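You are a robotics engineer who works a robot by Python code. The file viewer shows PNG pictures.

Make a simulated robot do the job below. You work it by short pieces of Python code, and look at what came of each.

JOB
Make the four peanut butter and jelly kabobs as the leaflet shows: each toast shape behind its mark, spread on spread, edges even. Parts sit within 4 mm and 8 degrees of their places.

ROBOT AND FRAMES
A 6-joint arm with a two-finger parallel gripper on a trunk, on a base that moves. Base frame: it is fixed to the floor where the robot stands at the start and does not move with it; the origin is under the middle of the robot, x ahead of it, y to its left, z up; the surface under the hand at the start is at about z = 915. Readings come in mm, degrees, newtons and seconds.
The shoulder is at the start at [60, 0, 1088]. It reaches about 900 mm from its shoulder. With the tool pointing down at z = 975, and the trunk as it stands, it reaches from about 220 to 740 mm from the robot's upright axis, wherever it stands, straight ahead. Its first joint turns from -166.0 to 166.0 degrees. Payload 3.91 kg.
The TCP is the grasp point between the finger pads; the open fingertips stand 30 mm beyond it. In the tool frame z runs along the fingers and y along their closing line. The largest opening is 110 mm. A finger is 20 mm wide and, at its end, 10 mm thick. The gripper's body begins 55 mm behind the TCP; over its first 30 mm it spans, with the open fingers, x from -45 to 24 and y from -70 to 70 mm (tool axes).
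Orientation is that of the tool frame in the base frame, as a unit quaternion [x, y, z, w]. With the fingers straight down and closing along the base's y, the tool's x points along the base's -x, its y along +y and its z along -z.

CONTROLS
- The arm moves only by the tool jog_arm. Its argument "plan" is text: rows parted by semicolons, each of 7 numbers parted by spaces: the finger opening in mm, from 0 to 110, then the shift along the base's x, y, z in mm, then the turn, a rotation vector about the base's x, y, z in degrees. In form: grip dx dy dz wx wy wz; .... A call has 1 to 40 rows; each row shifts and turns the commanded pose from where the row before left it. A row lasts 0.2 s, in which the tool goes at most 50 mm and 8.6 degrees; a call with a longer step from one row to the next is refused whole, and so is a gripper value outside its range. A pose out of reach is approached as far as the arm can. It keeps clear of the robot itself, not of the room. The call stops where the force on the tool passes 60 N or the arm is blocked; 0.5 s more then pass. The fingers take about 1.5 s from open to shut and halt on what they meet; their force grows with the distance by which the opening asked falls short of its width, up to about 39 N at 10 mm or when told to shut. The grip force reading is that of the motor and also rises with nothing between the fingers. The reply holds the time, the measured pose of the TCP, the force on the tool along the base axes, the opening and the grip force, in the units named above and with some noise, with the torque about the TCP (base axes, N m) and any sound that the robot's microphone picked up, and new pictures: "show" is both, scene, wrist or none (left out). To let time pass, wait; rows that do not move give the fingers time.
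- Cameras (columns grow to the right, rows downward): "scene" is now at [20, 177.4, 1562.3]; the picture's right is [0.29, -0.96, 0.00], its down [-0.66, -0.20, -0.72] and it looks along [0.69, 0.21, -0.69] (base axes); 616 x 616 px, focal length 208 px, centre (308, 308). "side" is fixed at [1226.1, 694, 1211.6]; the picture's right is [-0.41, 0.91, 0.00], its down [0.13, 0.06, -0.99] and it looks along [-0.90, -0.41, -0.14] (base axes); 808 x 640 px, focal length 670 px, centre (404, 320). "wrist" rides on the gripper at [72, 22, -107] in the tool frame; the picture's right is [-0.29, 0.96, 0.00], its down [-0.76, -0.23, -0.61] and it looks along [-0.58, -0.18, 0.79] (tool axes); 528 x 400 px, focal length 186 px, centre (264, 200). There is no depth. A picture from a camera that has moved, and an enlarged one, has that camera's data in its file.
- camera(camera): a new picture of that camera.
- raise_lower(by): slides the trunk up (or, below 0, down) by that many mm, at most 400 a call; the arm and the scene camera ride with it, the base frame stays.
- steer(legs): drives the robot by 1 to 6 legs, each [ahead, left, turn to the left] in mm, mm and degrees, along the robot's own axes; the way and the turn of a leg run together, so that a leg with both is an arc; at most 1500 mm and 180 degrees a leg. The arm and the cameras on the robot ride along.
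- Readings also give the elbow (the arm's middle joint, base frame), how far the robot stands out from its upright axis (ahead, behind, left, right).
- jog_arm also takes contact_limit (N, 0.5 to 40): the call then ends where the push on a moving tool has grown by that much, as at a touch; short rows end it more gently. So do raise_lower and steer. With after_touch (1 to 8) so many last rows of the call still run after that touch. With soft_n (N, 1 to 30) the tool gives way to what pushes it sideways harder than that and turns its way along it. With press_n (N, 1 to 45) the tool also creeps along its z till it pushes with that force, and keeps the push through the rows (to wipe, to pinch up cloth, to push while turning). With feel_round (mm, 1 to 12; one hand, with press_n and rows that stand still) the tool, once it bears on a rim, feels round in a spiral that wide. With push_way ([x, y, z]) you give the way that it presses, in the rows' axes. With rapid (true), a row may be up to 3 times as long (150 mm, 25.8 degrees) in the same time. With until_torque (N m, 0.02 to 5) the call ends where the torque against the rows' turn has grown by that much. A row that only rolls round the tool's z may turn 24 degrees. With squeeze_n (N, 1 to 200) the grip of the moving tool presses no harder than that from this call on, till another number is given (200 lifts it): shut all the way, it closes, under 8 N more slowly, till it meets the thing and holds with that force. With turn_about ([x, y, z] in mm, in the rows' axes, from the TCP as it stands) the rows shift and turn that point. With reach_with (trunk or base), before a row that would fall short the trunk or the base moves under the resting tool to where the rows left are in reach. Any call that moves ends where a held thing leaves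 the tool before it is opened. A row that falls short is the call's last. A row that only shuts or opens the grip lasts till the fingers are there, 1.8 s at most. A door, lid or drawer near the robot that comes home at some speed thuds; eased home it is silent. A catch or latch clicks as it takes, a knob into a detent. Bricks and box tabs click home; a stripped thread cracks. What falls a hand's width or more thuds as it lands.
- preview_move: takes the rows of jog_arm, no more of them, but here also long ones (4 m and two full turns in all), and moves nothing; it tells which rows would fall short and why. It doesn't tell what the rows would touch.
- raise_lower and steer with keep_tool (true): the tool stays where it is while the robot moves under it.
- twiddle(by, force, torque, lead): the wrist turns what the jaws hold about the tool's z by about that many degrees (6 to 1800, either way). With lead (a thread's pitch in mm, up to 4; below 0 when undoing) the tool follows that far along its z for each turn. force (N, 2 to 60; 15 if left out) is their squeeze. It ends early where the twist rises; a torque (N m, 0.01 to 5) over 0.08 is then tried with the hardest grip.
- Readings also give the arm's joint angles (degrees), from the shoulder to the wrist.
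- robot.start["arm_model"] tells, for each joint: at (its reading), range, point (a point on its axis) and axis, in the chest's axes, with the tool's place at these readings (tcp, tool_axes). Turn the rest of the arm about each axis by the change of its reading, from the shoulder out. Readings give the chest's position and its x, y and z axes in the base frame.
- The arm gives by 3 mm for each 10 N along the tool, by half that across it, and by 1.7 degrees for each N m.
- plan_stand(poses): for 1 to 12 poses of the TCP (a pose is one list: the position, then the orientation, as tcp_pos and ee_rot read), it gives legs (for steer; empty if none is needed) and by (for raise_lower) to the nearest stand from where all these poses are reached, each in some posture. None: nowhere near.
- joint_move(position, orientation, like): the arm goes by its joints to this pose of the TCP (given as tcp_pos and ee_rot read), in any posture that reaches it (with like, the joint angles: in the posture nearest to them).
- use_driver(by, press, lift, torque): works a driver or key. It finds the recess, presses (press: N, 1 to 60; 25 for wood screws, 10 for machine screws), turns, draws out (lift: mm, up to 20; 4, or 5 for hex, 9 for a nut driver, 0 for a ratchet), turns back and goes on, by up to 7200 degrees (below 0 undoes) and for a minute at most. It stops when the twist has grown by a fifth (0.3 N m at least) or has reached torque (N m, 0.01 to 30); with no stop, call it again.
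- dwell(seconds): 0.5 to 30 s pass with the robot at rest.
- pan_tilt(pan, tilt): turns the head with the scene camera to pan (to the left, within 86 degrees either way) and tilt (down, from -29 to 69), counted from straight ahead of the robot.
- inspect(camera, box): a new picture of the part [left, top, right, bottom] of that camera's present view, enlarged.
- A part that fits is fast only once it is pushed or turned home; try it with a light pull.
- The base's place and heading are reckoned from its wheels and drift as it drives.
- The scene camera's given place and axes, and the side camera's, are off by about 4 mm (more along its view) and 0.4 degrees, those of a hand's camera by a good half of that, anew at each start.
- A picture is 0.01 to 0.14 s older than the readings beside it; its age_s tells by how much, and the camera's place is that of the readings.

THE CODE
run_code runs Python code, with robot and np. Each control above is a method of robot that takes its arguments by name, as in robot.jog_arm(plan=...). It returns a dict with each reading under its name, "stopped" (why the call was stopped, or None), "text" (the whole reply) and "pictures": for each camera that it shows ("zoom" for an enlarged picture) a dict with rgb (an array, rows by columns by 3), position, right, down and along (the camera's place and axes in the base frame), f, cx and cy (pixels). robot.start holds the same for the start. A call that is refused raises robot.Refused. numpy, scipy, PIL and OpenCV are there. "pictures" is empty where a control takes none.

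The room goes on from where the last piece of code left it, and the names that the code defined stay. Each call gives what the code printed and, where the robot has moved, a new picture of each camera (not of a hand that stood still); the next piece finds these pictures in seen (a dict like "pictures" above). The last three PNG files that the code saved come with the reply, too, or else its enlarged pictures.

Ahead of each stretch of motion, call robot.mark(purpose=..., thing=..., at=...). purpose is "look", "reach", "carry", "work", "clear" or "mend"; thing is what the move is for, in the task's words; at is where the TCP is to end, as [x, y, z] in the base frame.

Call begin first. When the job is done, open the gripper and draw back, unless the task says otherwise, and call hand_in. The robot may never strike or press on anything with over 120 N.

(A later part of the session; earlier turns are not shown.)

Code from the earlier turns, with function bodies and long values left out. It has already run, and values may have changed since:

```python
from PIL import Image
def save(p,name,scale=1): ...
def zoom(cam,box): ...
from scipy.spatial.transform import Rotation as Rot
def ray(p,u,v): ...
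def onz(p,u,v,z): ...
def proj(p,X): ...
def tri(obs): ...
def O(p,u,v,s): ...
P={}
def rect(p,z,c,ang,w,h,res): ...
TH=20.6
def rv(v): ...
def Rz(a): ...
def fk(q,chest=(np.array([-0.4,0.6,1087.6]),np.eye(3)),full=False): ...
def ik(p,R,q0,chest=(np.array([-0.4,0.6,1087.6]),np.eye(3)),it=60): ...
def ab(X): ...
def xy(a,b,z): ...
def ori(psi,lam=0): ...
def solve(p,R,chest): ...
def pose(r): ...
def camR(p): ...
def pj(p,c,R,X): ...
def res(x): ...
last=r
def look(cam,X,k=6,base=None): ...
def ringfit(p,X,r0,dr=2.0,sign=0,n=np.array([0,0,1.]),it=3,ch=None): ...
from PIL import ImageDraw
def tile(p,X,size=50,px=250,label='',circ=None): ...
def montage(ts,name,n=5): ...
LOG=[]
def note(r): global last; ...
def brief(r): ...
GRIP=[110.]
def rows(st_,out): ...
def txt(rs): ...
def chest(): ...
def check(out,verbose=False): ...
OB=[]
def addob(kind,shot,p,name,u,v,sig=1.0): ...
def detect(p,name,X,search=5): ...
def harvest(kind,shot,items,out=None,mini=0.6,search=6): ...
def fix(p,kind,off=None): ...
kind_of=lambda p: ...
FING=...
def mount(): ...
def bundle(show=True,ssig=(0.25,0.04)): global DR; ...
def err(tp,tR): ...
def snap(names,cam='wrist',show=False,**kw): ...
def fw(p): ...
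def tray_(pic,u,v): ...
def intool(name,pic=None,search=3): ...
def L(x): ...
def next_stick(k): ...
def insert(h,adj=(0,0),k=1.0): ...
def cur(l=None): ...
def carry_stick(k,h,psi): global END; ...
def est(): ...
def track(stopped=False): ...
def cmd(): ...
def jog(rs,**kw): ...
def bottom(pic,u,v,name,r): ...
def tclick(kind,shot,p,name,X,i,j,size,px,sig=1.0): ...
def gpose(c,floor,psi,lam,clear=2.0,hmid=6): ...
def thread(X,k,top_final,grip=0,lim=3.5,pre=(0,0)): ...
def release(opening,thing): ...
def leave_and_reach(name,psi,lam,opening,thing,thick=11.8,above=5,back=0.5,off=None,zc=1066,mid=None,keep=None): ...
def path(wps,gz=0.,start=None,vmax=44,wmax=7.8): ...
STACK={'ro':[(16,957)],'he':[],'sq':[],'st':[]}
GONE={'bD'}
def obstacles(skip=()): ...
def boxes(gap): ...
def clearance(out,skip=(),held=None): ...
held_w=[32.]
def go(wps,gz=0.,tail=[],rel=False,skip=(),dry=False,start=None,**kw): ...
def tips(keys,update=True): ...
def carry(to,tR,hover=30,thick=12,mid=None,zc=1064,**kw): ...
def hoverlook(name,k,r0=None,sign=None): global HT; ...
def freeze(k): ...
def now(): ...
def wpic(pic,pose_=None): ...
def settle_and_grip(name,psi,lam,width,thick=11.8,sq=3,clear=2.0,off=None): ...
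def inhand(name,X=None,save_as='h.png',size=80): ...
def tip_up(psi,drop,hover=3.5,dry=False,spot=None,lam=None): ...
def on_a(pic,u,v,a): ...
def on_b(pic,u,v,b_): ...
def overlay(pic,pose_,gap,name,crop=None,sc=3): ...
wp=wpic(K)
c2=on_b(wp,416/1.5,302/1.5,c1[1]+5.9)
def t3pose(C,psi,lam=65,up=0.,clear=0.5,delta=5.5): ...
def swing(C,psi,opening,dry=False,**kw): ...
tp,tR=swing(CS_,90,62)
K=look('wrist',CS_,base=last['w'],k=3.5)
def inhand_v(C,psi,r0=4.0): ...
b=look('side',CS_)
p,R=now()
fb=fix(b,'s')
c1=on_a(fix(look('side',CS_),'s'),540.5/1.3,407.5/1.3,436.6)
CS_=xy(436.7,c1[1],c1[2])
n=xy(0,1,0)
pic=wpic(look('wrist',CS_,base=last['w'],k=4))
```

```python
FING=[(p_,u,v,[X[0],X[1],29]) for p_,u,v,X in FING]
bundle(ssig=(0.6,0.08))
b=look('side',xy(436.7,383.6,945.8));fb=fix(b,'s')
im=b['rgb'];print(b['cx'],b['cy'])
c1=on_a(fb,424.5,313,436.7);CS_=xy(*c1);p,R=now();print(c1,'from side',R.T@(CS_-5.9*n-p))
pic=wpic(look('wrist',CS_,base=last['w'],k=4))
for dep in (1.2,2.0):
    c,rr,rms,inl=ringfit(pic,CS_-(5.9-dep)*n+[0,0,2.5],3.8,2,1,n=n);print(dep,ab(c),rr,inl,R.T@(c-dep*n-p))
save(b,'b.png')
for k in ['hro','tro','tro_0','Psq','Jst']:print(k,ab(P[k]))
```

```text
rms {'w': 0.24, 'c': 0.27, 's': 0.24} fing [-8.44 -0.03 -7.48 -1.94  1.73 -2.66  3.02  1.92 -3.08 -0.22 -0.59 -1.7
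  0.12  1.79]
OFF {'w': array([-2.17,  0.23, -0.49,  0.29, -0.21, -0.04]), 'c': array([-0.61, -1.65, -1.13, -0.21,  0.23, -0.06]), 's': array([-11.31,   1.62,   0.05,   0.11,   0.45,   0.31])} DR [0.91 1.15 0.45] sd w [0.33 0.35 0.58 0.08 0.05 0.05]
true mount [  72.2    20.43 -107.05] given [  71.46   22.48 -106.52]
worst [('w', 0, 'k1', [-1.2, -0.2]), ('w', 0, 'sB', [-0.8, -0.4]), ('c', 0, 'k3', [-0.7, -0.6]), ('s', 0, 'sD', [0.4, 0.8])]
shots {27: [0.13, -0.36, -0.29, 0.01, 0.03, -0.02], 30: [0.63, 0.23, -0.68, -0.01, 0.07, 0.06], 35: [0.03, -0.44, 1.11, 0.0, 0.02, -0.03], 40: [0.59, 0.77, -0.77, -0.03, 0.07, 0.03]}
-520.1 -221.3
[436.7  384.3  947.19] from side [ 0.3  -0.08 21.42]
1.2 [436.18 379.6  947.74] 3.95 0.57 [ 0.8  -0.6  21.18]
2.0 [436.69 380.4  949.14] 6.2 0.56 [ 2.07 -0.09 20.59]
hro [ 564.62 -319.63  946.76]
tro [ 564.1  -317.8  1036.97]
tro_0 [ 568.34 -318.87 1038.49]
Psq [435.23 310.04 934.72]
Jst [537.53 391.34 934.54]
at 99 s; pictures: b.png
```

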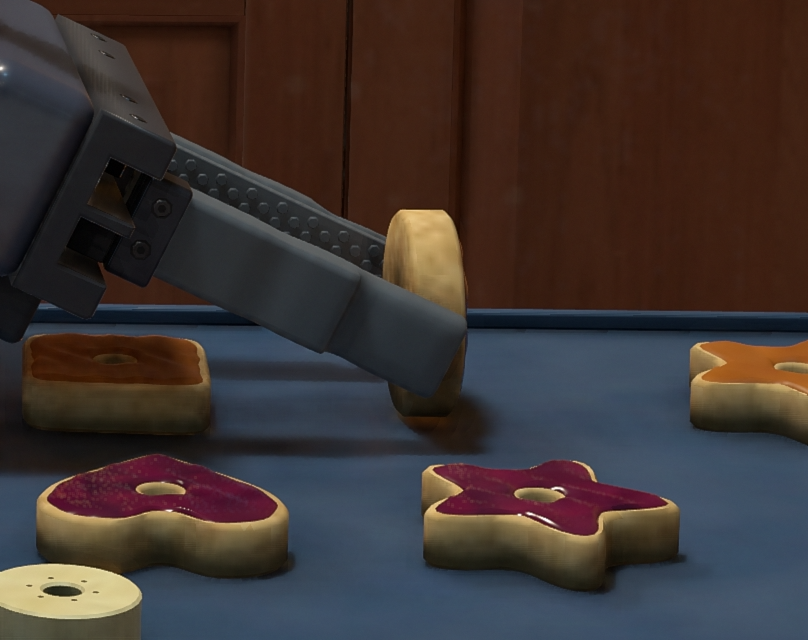

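```python
HT=np.array([0.4,0,21.3]);HN=R.T@(-n);HN[1]=0;HN/=np.linalg.norm(HN);print(HN)
ZH=np.mean([P['h'+k][2] for k in STACK]);FLOOR=P['Jst'][2]-11.8
for k in STACK: P['t'+k][2]=ZH+91.7
STACK['ro']=[(16,ZH+11.8),(25,ZH+23.6)]
tips(['ro'])
HELD=[None]
def clearance(out,skip=(),held=None):
    O=obstacles(skip);best={};low=1e9
    for i,(p,R,g) in enumerate(out):
        Bx=boxes(g if g>held_w[0]-6 else held_w[0]-3)
        cs=np.array([[b[i][0],b[j][1],b[k][2]] for b in Bx for i in(0,1) for j in(0,1) for k in(0,1)])@R.T+p
        A=cs@Rz(TH);fl=np.where((A[:,0]>480)&(A[:,0]<640)&(A[:,1]<-40)&(A[:,1]>-365),ZH,np.where((A[:,1]>25)&(A[:,0]>355),FLOOR,np.where(A[:,0]>335,FLOOR-5.6,0)))
        low=min(low,(cs[:,2]-fl).min())
        for k,X in O.items():
            Y=(X-p)@R;d=np.linalg.norm(np.maximum(0,np.maximum(Bx[:,None,0]-Y,Y-Bx[:,None,1])),axis=2).min()
            best[k]=min(best.get(k,1e9),d)
            if HELD[0] is not None and g<1:
                c_,n_,r_,h_=HELD[0];Z=Y-c_;zz=Z@n_;rr=np.linalg.norm(Z-zz[:,None]*n_,axis=1)
                best['held/'+k]=min(best.get('held/'+k,1e9),np.hypot(np.maximum(0,np.abs(zz)-h_),np.maximum(0,rr-r_)).min())
    near=sorted(best.items(),key=lambda x:x[1])[:5];print('   clear: floor %.1f'%low,[(k,round(float(v),1)) for k,v in near]);return min(low+3,near[0][1])
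def carry(to,tR,hover=30,thick=12,mid=None,zc=1068,frot=None,**kw):
    p,R=cmd();gz=24;g0=p+gz*R[:,2]
    tp=to+[0,0,hover+thick]-tR@HT;G=tp+gz*tR[:,2];zc=max(zc+thick-12,G[2]+10)
    up=np.r_[g0[:2],g0[2]+70];top=np.r_[G[:2],zc]
    w=[dict(g=up,v=34,b=25)]
    if mid is not None: w+=mid
    else:
        f=np.clip((-20-ab(up)[1])/(ab(G)[1]-ab(up)[1]),0.15,0.8)
        Rm=Rot.from_rotvec((frot or f)*Rot.from_matrix(tR@R.T).as_rotvec()).as_matrix()@R
        w+=[dict(g=np.r_[(up+(G-up)*f)[:2],zc],R=Rm,b=40)]
    w+=[dict(g=top,R=tR,b=7,**{'in':1}),dict(g=G,v=16)]
    r=go(w,gz=gz,**kw)
    if not kw.get('dry'): err(tp,tR)
    return r
HELD[0]=(HT-5.9*HN,HN,26,6)
lam4=np.degrees(np.arctan2(HN[0],-HN[2]));print(lam4)
tR=ori(165,lam4)
carry(P['tro'],tR,hover=14,frot=0.85,dry=True)
robot.mark(purpose='carry',thing='round jelly toast, jelly down, onto its kabob',at=L(P['hro']+[0,0,36]-tR@HT))
carry(P['tro'],tR,hover=14,frot=0.85)
def hoverbare(k,r0=3.8,dep=1.5):
    p,R=now();X=p+R@HT;pic=wpic(look('wrist',X-[0,0,10],base=last['w'],k=4))
    c=X-[0,0,dep]
    for dr in(2.5,1.2): c,rr,rms,inl=ringfit(pic,c,r0,dr,1)
    c=c+[0,0,dep];print('hole in hand',R.T@(c-p),'was',HT,rr,inl)
    fc=fix(look('scene',P['t'+k]),'c');print('tip-hole',ab(P['t'+k]-c),'model',ab(P['t'+k]-X))
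    montage([tile(pic,c-[0,0,dep],70,420,'hole',rr),tile(pic,P['t'+k],70,420,'tip',1.75),tile(fc,X,70,420,'scene hole',25),tile(fc,P['t'+k],70,420,'scene tip',1.75)],'m.png',4)
    return c,X,pic,fc
c,X,pic,fc=hoverbare('ro')
```

```text
[-0.43  0.   -0.91]
tip ro [ 563.9  -313.45 1038.43] moved [-0.2   4.35] bright 216
-25.1746596174731
qmin [-21.  20.  66.   5.  52. -29.] qmax [ 37.  47. 101.  93.  66.  49.] maxstep [ 5.  5.  6. 10.  3.  7.]
   clear: floor 23.8 [('held/stick ro', 14.1), ('Psq', 18.2), ('held/stick st', 20.8), ('held/stick he', 22.4), ('held/stick sq', 23.5)]
rows 24
   clear: floor 23.8 [('held/stick ro', 14.1), ('Psq', 18.2), ('held/stick st', 20.8), ('held/stick he', 22.4), ('held/stick sq', 23.5)]
t 105.2 stop None tcp_ab [ 555.32 -312.89 1085.2 ] psi 164.9 lean -25.1 side 0.1 gap 42.5 gf 3.5 F [ 0.34 -0.23  0.1 ] q [ 38  39  66  12  52 -29]
   actual-cmd [-0.22 -1.52  1.26]
  err ab [-0.49 -1.89  1.38] rot [-0.03  0.09  0.05] tcp est [ 555.01 -313.09 1085.26]
hole in hand [ 3.13 -2.53 20.02] was [ 0.4  0.  21.3] 3.72 0.51
tip-hole [  3.93   3.44 -27.34] model [  0.36   1.78 -27.34]
at 105 s; pictures: scene, wrist, side, t.png, m.png
```

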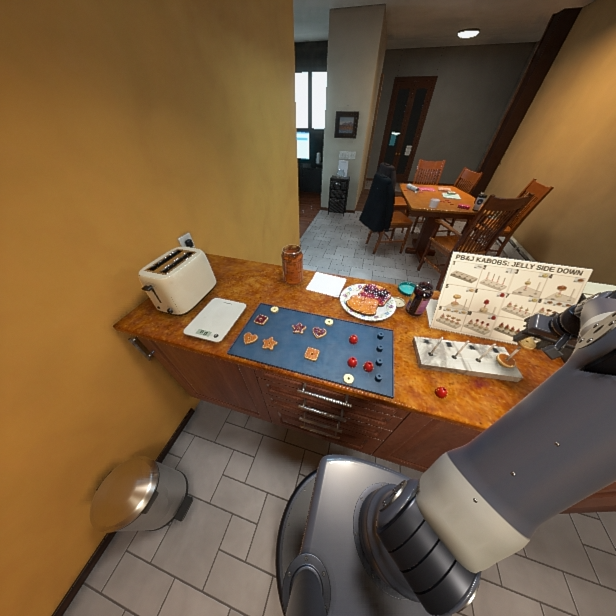

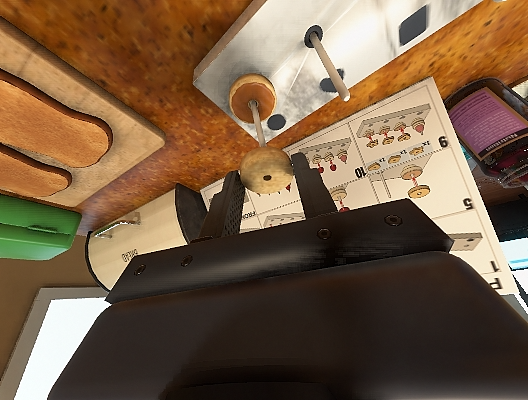

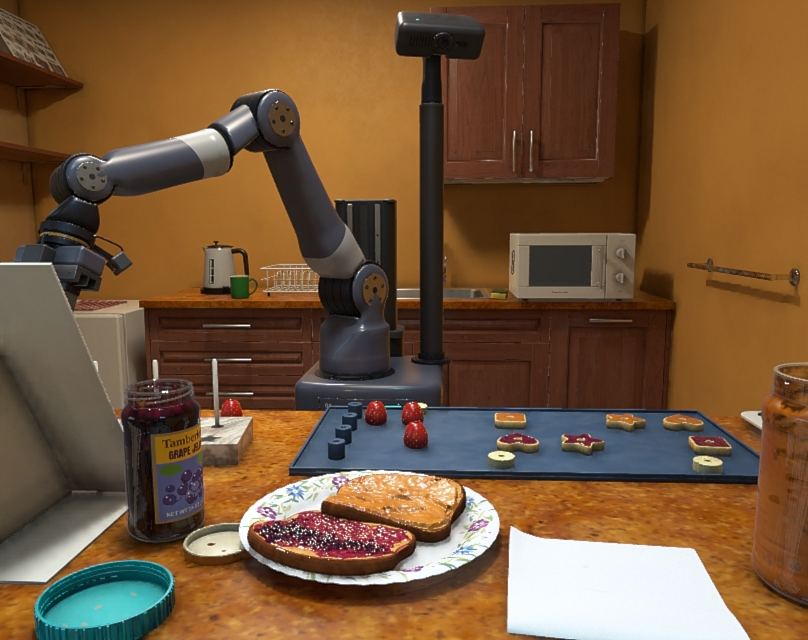

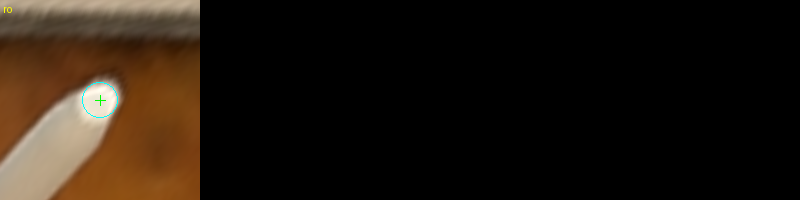

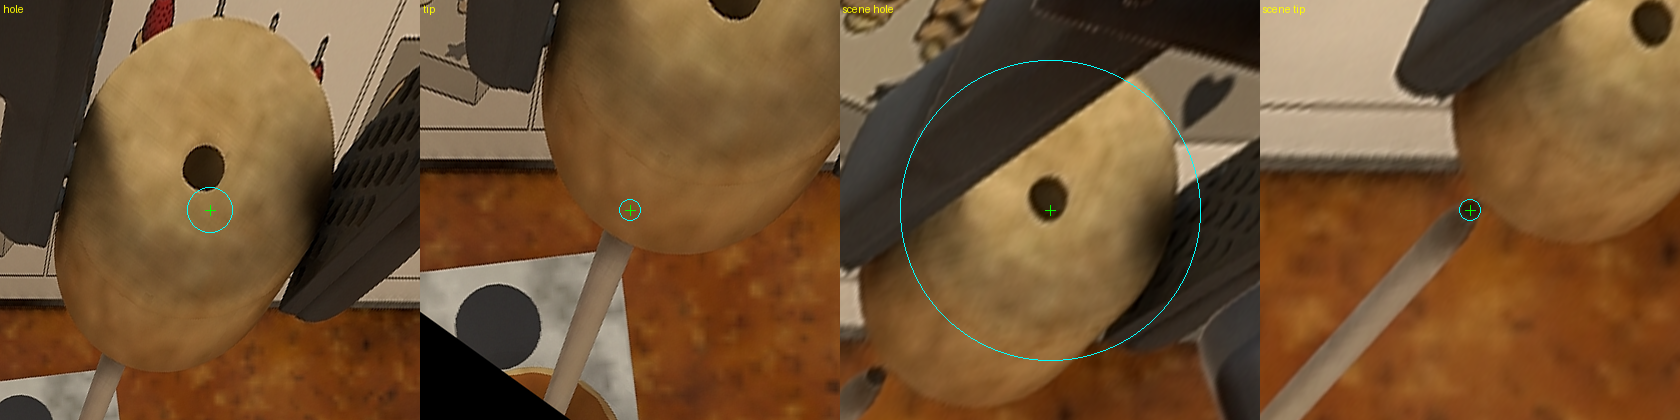

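```python
def tpt(pic,X,i,j,size=70,px=420):
    return (pic,*proj(pic,X+xy((px/2-j)*size/px,(px/2-i)*size/px,0)))
Xh,e=tri([tpt(pic,c-[0,0,1.5],203,168),tpt(fc,X,208.5,198.5)]);print(ab(Xh),e,'model',ab(X))
p,R=now();print('tool',R.T@(Xh-p))
ts=[]
pw=wpic(look('wrist',P['the'],base=last['w']));ts.append(tile(pw,P['the'],20,300,'he'))
pw2=wpic(look('wrist',P['hhe'],base=last['w']));cc,rr,rms,inl=detect(pw2,'hhe',P['hhe'],3);print('ring off',ab(cc-P['hhe']),rr,inl)
K=look('wrist',X-[0,0,10],base=last['w'],k=4);save(K,'k.png',2)
montage(ts,'m.png',1)
pcs=look('scene',P['tro']);save(pcs,'a.png',1.5)
```

```text
[ 565.51 -315.07 1065.56] [0.13, 0.13] model [ 563.54 -315.23 1065.77]
tool [-1.19  0.67 22.28]
ring off [-0.06  0.14  0.  ] 8.49 0.91
at 105 s; pictures: k.png, m.png, a.png
```

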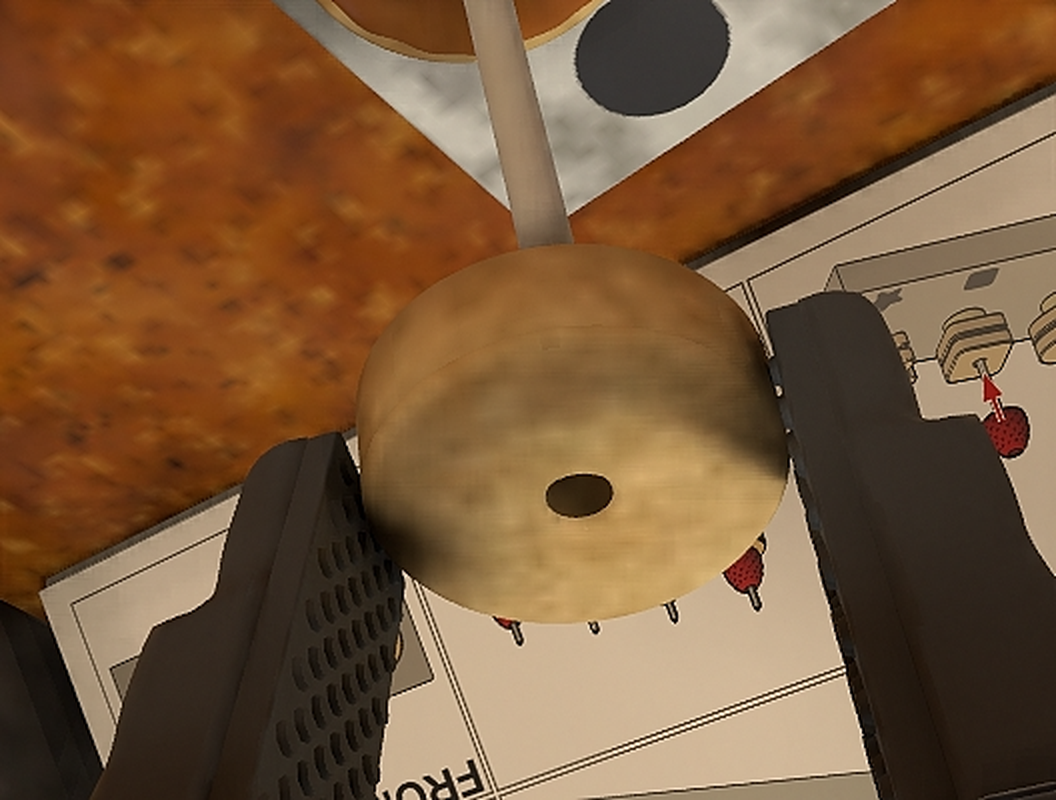

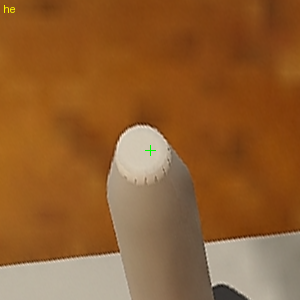

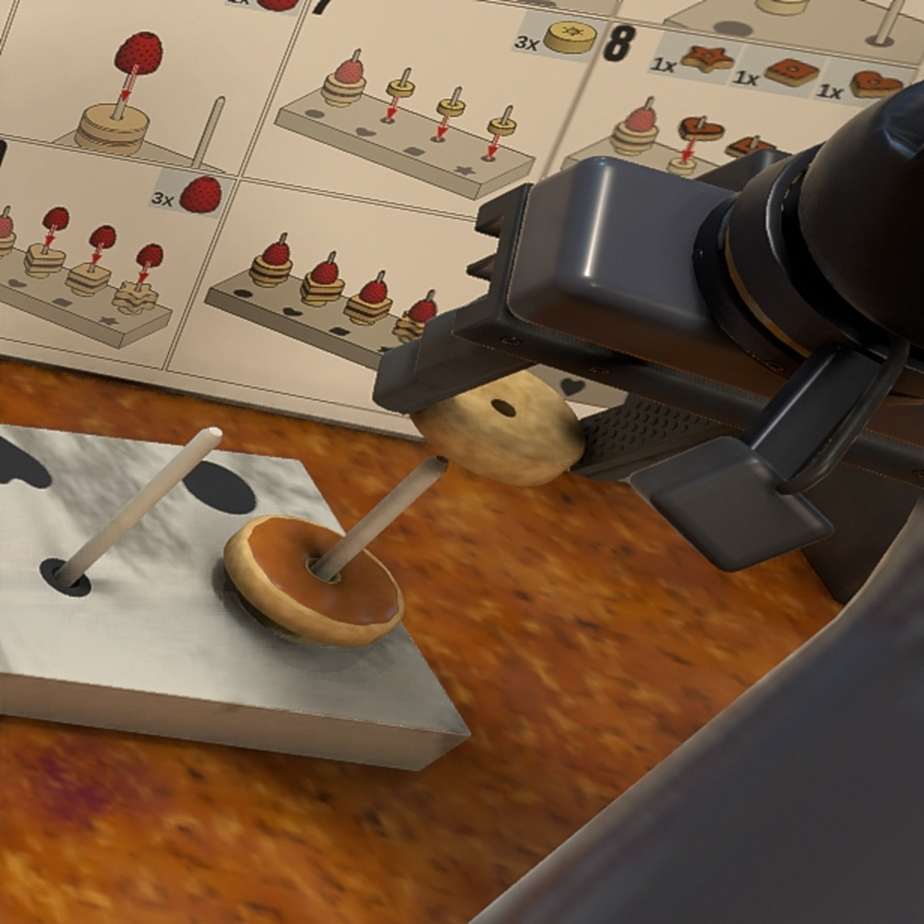

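```python
def thread(X,k,top_final,grip=0,lim=3.5,thick=12,end=(0,0)):
    tip=P['t'+k];base=P['h'+k]+xy(end[0],end[1],0);zon=tip[2]-2
    def line(z):
        f=np.clip((zon-z)/max(zon-top_final-8,10),0,1);return tip*(1-f)+base*f
    n=int(np.ceil((X[2]-top_final)/4.9));zs=np.linspace(X[2],top_final,n+1)[1:];pts=[]
    for i,z in enumerate(zs):
        q=line(z);f=min(1,(i+1)/2);pts.append(np.r_[X[:2]*(1-f)+q[:2]*f,z])
    d=np.diff(np.vstack([X,pts]),axis=0);z0=est()[0][2]
    r=jog([[grip,*x,0,0,0] for x in d],contact_limit=lim);left=X[2]-top_final-(z0-est()[0][2]);print('left to go',left);return left
left=thread(Xh,'ro',ZH+36.2,end=(0,-0.3))
K=look('wrist',P['hro']+[0,0,30],base=last['w'],k=4);save(K,'k.png',1.5)
pcs=look('scene',P['hro']+[0,0,40]);save(pcs,'a.png',1.5)
```

```text
t 109.4 stop stopped in row 17: the force on the tool changed by as much as was asked; the commanded pose now lies on the row's line, as far along as the tool got tcp_ab [ 555.33 -316.85 1003.5 ] psi 165.0 lean -25.0 side 0.0 gap 42.5 gf 2.9 F [0.76 0.89 0.9 ] q [ 38  45  71  15  41 -33]
   ["stopped in row 17: the force on the tool changed by as much as was asked; the commanded pose now lies on the row's line, as far along as the tool got"]
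   actual-cmd [ 0.95 -0.39  0.  ]
left to go 0.7911330056169845
at 109 s; pictures: scene, wrist, side, k.png, a.png
```

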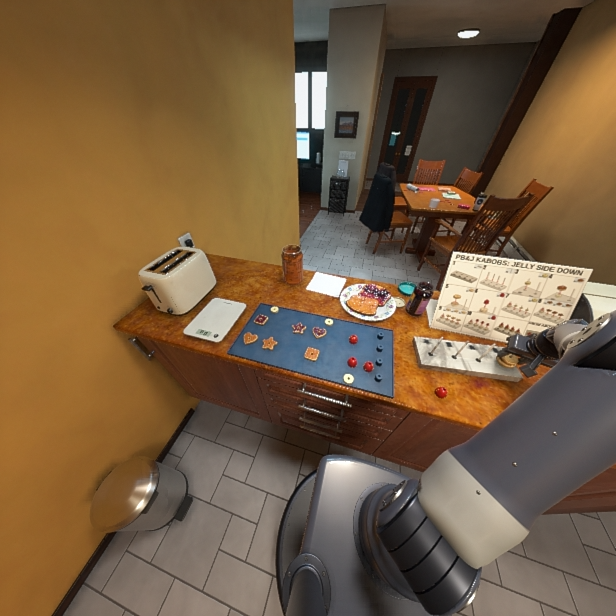

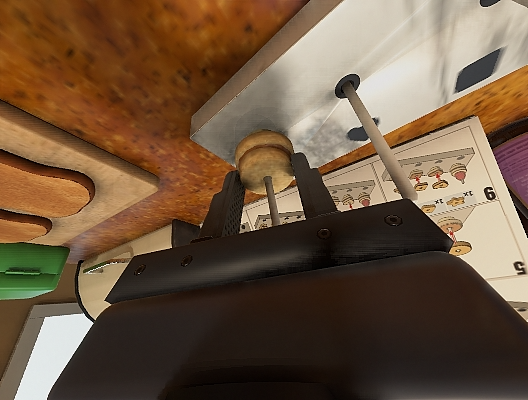

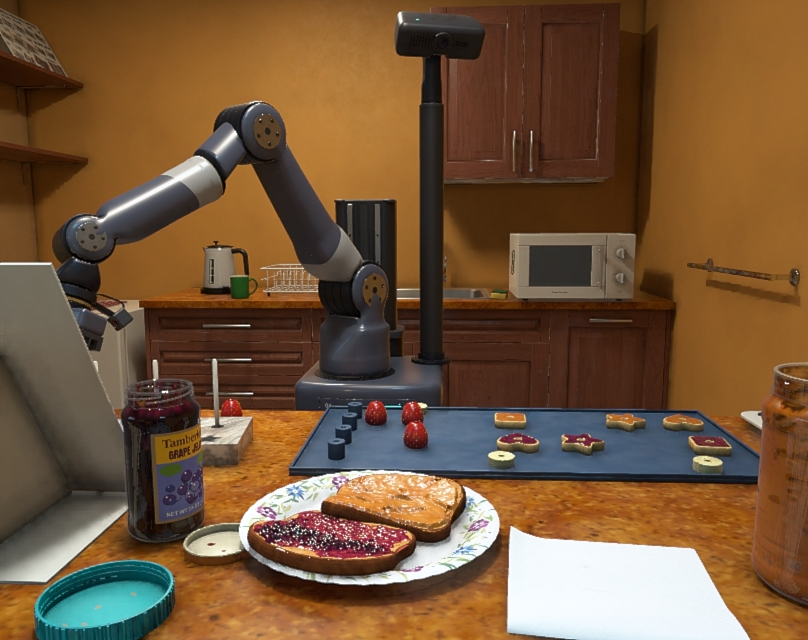

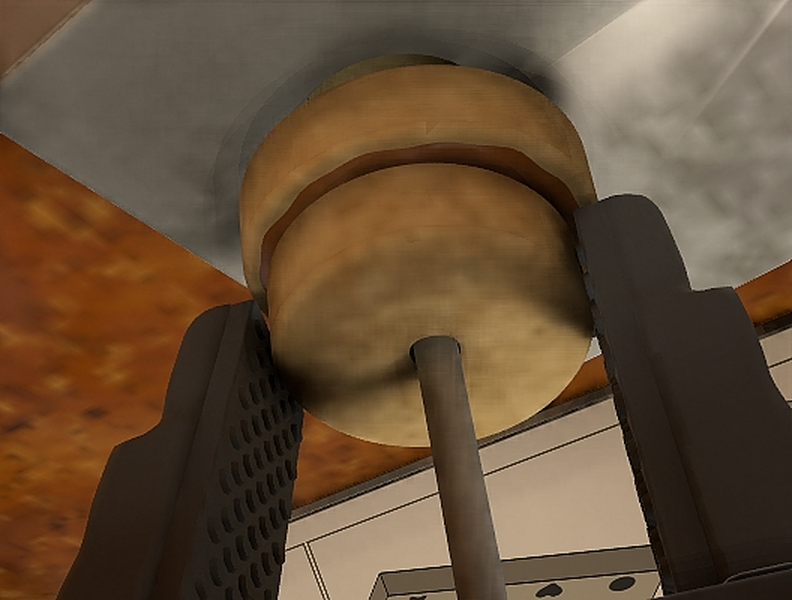

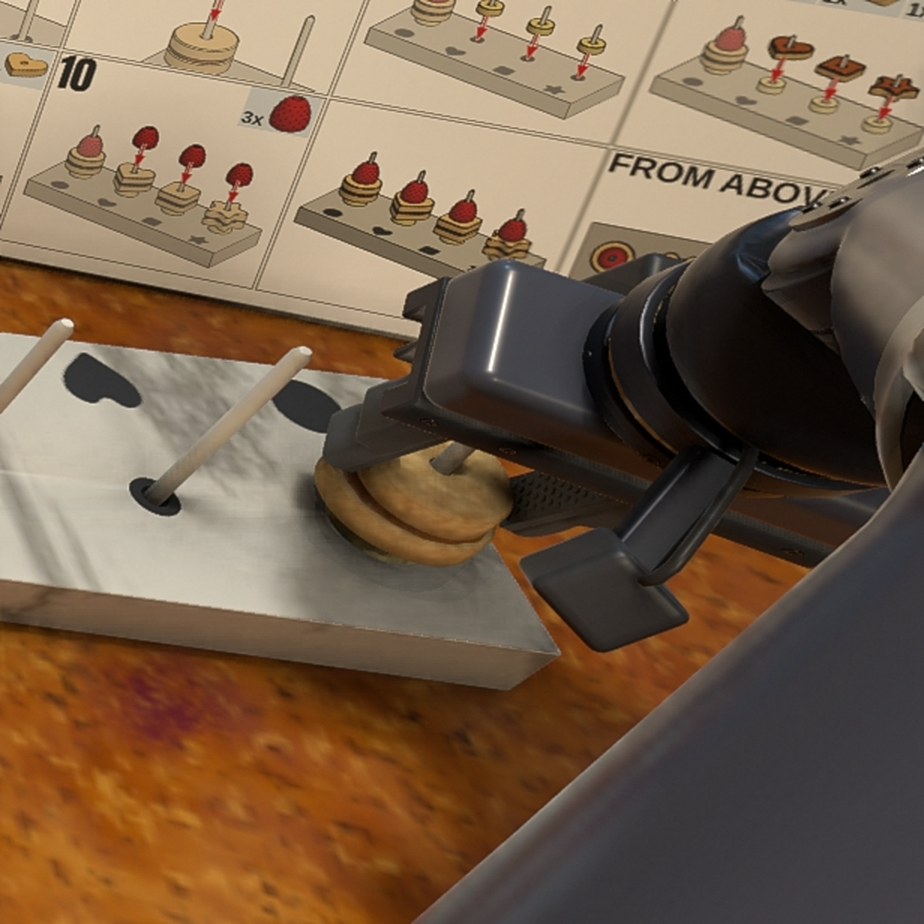

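```python
HELD[0]=None;STACK['ro'].append((25,ZH+35.5))
p,R=cur();robot.mark(purpose='clear',thing='round jelly toast',at=L(p+[0,0,90]))
jog([[62,0,0,0.4,0,0,0],[62,0,0,0,0,0,0]])
K=look('wrist',P['hro']+[0,0,30],base=last['w'],k=4);save(K,'k.png',1.2)
q=look('scene',P['sD']);cc,rr,rms,inl=detect(fix(q,'c'),'sD',P['sD'],4);print('sD',ab(cc-P['sD']),rr,inl)
def leave_and_reach(name,psi,lam,opening,thing,thick=11.8,above=5,back=0.5,off=None,zc=1068,mid=None,clear=2.0,dry=False,frot=None,pre=75):
    cc=P[name] if off is None else P[name]+off
    tp,tR=gpose(cc,P[name][2]-thick,psi,lam,clear);G=tp+24*tR[:,2]
    if not dry: robot.mark(purpose='reach',thing=thing,at=L(tp))
    p,R=cmd();g0=p+24*R[:,2];h=zc-g0[2];t=R[:,2]
    up=g0+[0,0,h]+(np.r_[t[:2],0]/t[2]*h*back)
    w=[dict(g=up,v=36,b=14,grip=GRIP[0])]+(mid or [])+[dict(g=np.r_[G[:2],G[2]+pre],R=tR,b=25,grip=opening,**{'in':1}),dict(g=G+[0,0,above],v=30)]
    if mid is None:
        f=np.clip((-40-ab(up)[1])/(ab(G)[1]-ab(up)[1]),0,0.8)
        if f>0.05:
            Rm=Rot.from_rotvec((frot or f)*Rot.from_matrix(tR@R.T).as_rotvec()).as_matrix()@R
            w.insert(1,dict(g=np.r_[(up+(G-up)*f)[:2],zc],R=Rm,b=60,grip=GRIP[0]+f*(opening-GRIP[0])))
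    r=go(w,gz=24,dry=dry)
    if not dry: err(tp+[0,0,above],tR)
leave_and_reach('sD',160,0,46,'strawberry',thick=32,clear=3,mid=[],pre=100,back=0.9)
ts=snap(['sD'],search=3,mini=0.8)
K2=look('wrist',P['sD']-[0,0,12],base=last['w'],k=4);save(K2,'k2.png',1.2)
pcs=look('scene',P['hro']+[0,0,40]);save(pcs,'a.png',1.4)
```

```text
t 110.1 stop None tcp_ab [ 554.64 -315.84 1003.8 ] psi 165.0 lean -25.0 side 0.0 gap 62.7 gf 0.1 F [ 0.36  0.4  -0.1 ] q [ 38  45  71  15  41 -33]
   actual-cmd [0.37 0.2  0.22]
sD [-0.19 -0.02  0.  ] 3.83 0.96
   clear: floor 7.8 [('part ro 2', 7.6), ('sD', 8.0), ('part ro 1', 16.1), ('stick he', 21.6), ('stick ro', 24.5)]
t 114.9 stop None tcp_ab [ 410.1  -113.76  954.7 ] psi 160.0 lean -0.0 side 0.0 gap 45.7 gf 0.0 F [ 0.06 -0.13  0.3 ] q [ 22  31 104   0  46  -3]
   actual-cmd [-1.45 -1.67 -0.81]
  err ab [-1.77 -1.72 -1.64] rot [-0.02  0.19 -0.07] tcp est [ 409.9  -112.96  953.34]
at 115 s; pictures: scene, wrist, side, k.png, k2.png, a.png
```

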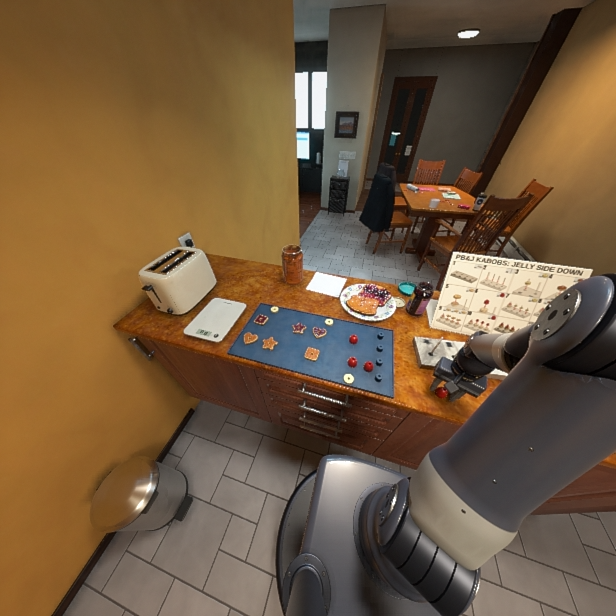

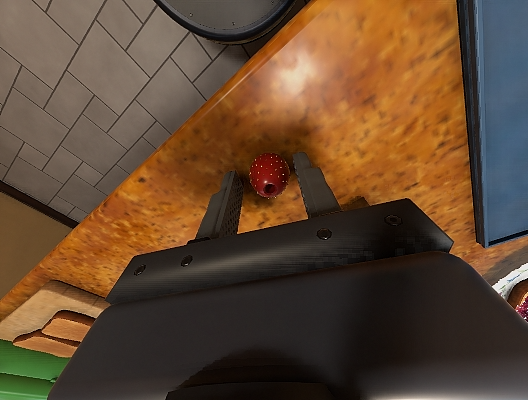

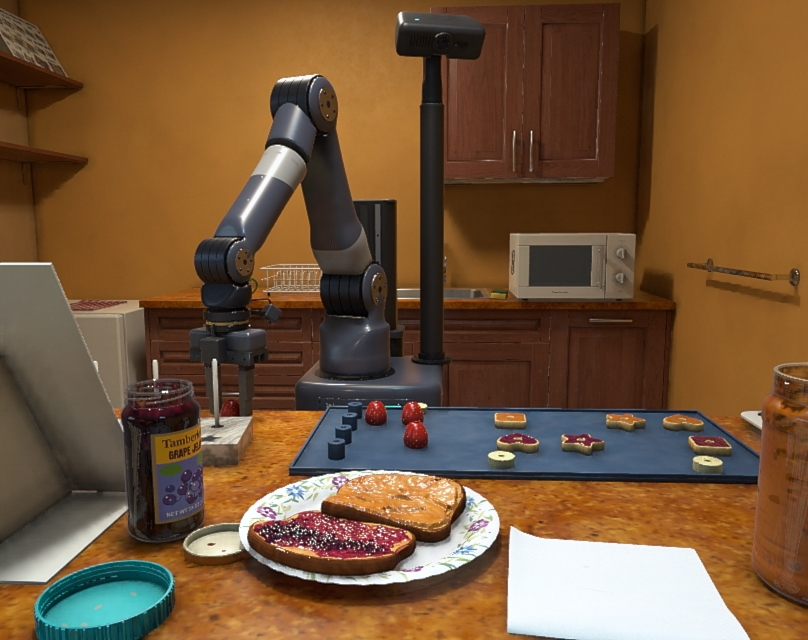

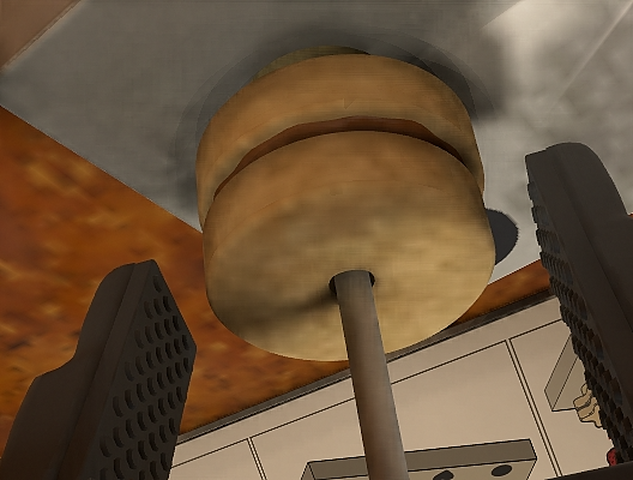

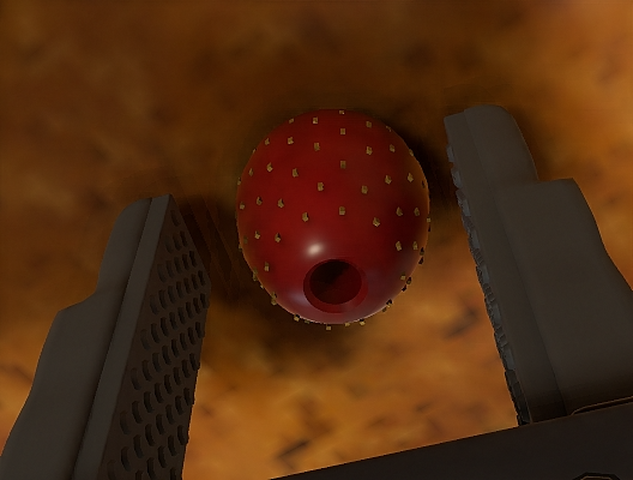

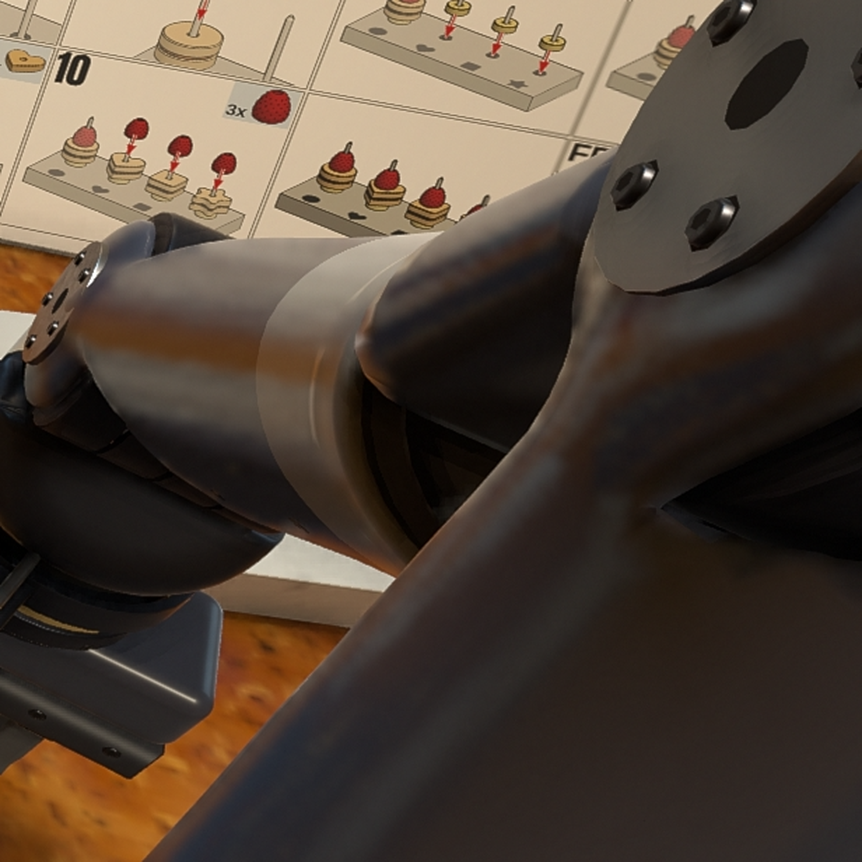

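```python
OB[:]=[o for o in OB if not(o[0]=='w' and o[1]==len(LOG))]
settle_and_grip('sD',160,0,30,thick=32,clear=3,sq=2.5)
HT,HN,_=inhand('sD',size=50);GONE.add('sD');freeze('sD')
HELD[0]=(HT-16*HN,HN,16,16)
P['tro']=P['hro']+[0,0,91.7]
tR=ori(160)
robot.mark(purpose='carry',thing='strawberry onto the round kabob',at=L(P['hro']+[0,0,68]-tR@HT))
def carry2(to,tR,hover,thick,**kw):
    p,R=cmd();gz=24;g0=p+gz*R[:,2];tp=to+[0,0,hover+thick]-tR@HT;G=tp+gz*tR[:,2]
    go([dict(g=np.r_[g0[:2]+0.15*(G-g0)[:2],G[2]+12],v=38,b=45),dict(g=G+[0,0,12],R=tR,b=7,**{'in':1}),dict(g=G,v=16)],gz=gz,**kw);err(tp,tR)
carry2(P['tro'],tR,20,32)
c,cm,f,fc=hoverlook('sD','ro')
tips(['ro'],update=False)
```

```text
correction [ 1.35  2.03 -4.04] 3.95 0.84
t 116.5 stop None tcp_ab [ 412.55 -111.48  950.7 ] psi 160.2 lean -0.2 side 0.2 gap 30.7 gf 7.1 F [ 0.66 -0.25  0.2 ] q [ 22  31 104   0  45  -3]
   actual-cmd [-0.44 -0.7  -0.17]
in hand sD [-0.63  0.1   1.58] r 4.15 0.81 world [ 412.83 -110.74  948.98]
   clear: floor 18.1 [('held/stick ro', 20.0), ('stick ro', 25.9), ('stick he', 37.5), ('held/stick he', 38.0), ('stick sq', 60.0)]
t 119.9 stop None tcp_ab [ 564.27 -318.93 1092.3 ] psi 160.1 lean 0.1 side 0.1 gap 31.1 gf 5.6 F [0.61 0.2  0.  ] q [ 34  54  36   0  90 -15]
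   actual-cmd [0.09 0.9  0.1 ]
  err ab [-0.02  0.82 -0.09] rot [0.08 0.11 0.2 ] tcp est [ 563.97 -318.69 1091.95]
hole in hand [-0.75  0.58  1.58] was [-0.63  0.1   1.58] 3.84 0.94
tip-hole by camera pose [ -0.25  -1.23 -51.91] by mean pose [ -0.4   -1.12 -52.09]
tip ro [ 565.82 -317.88 1038.46] moved [1.2  1.75] bright 115
at 120 s; pictures: scene, wrist, side, h.png, m.png, t.png
```

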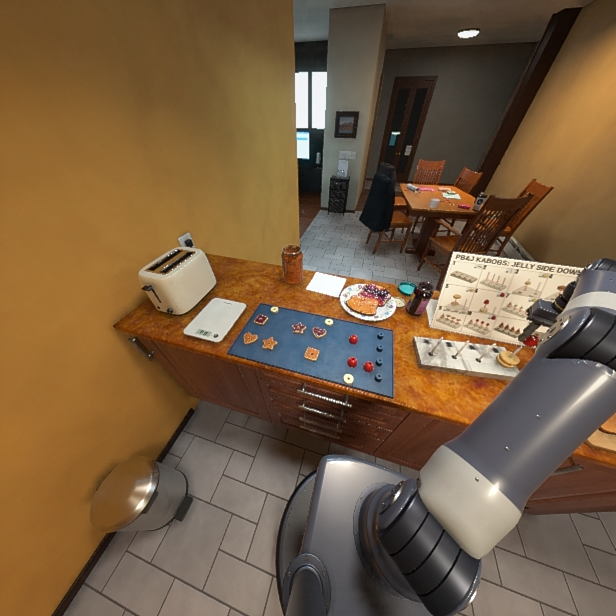

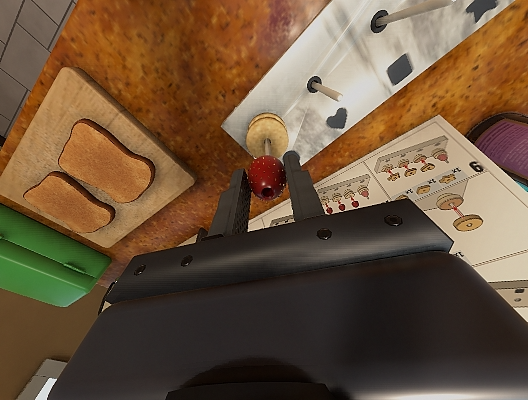

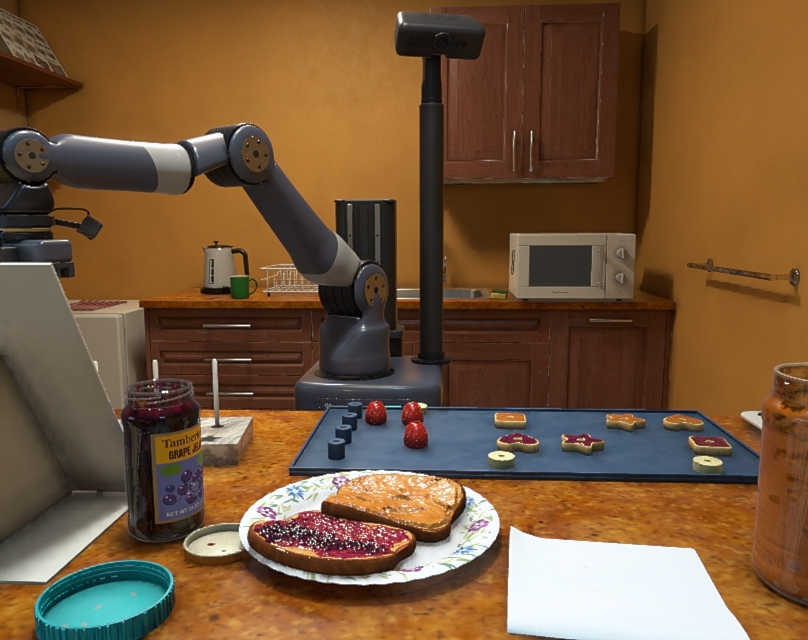

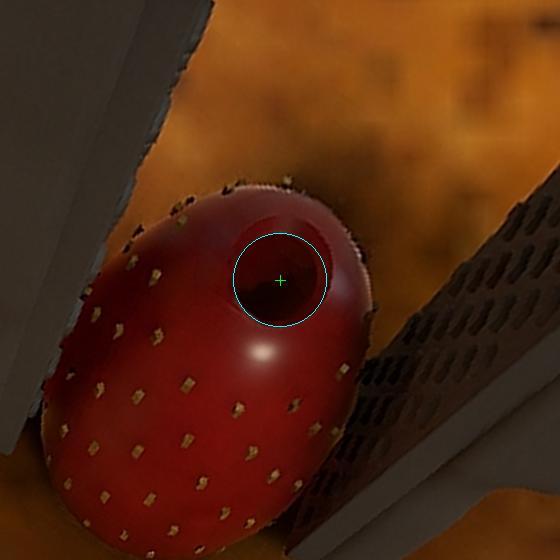

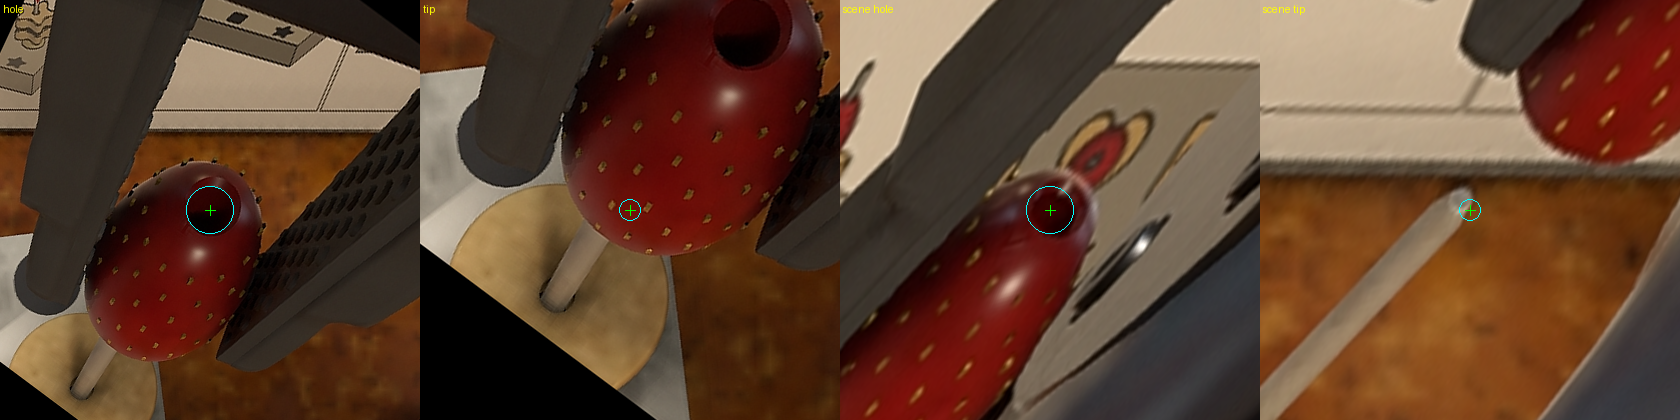

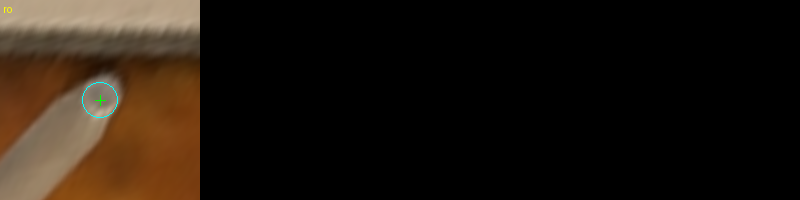

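```python
P['tro']=xy(566.0,-317.9,ZH+91.7)
left=thread(cm,'ro',ZH+35.6+32.2,end=(-0.3,-0.4))
pcs=look('scene',P['hro']+[0,0,40]);save(pcs,'a.png',1.4)
K=look('wrist',P['hro']+[0,0,50],base=last['w'],k=4);save(K,'k.png',1.2)
```

```text
t 123.9 stop stopped in row 16: the force on the tool changed by as much as was asked; the commanded pose now lies on the row's line, as far along as the tool got tcp_ab [ 563.56 -320.8  1018.7 ] psi 160.1 lean 0.2 side 0.1 gap 31.4 gf 4.7 F [-0.46 -0.36 -0.1 ] q [ 34  57  43   0  80 -15]
   ["stopped in row 16: the force on the tool changed by as much as was asked; the commanded pose now lies on the row's line, as far along as the tool got"]
   actual-cmd [-0.07 -0.07 -0.  ]
left to go 2.681052981256016
at 124 s; pictures: scene, wrist, side, a.png, k.png
```

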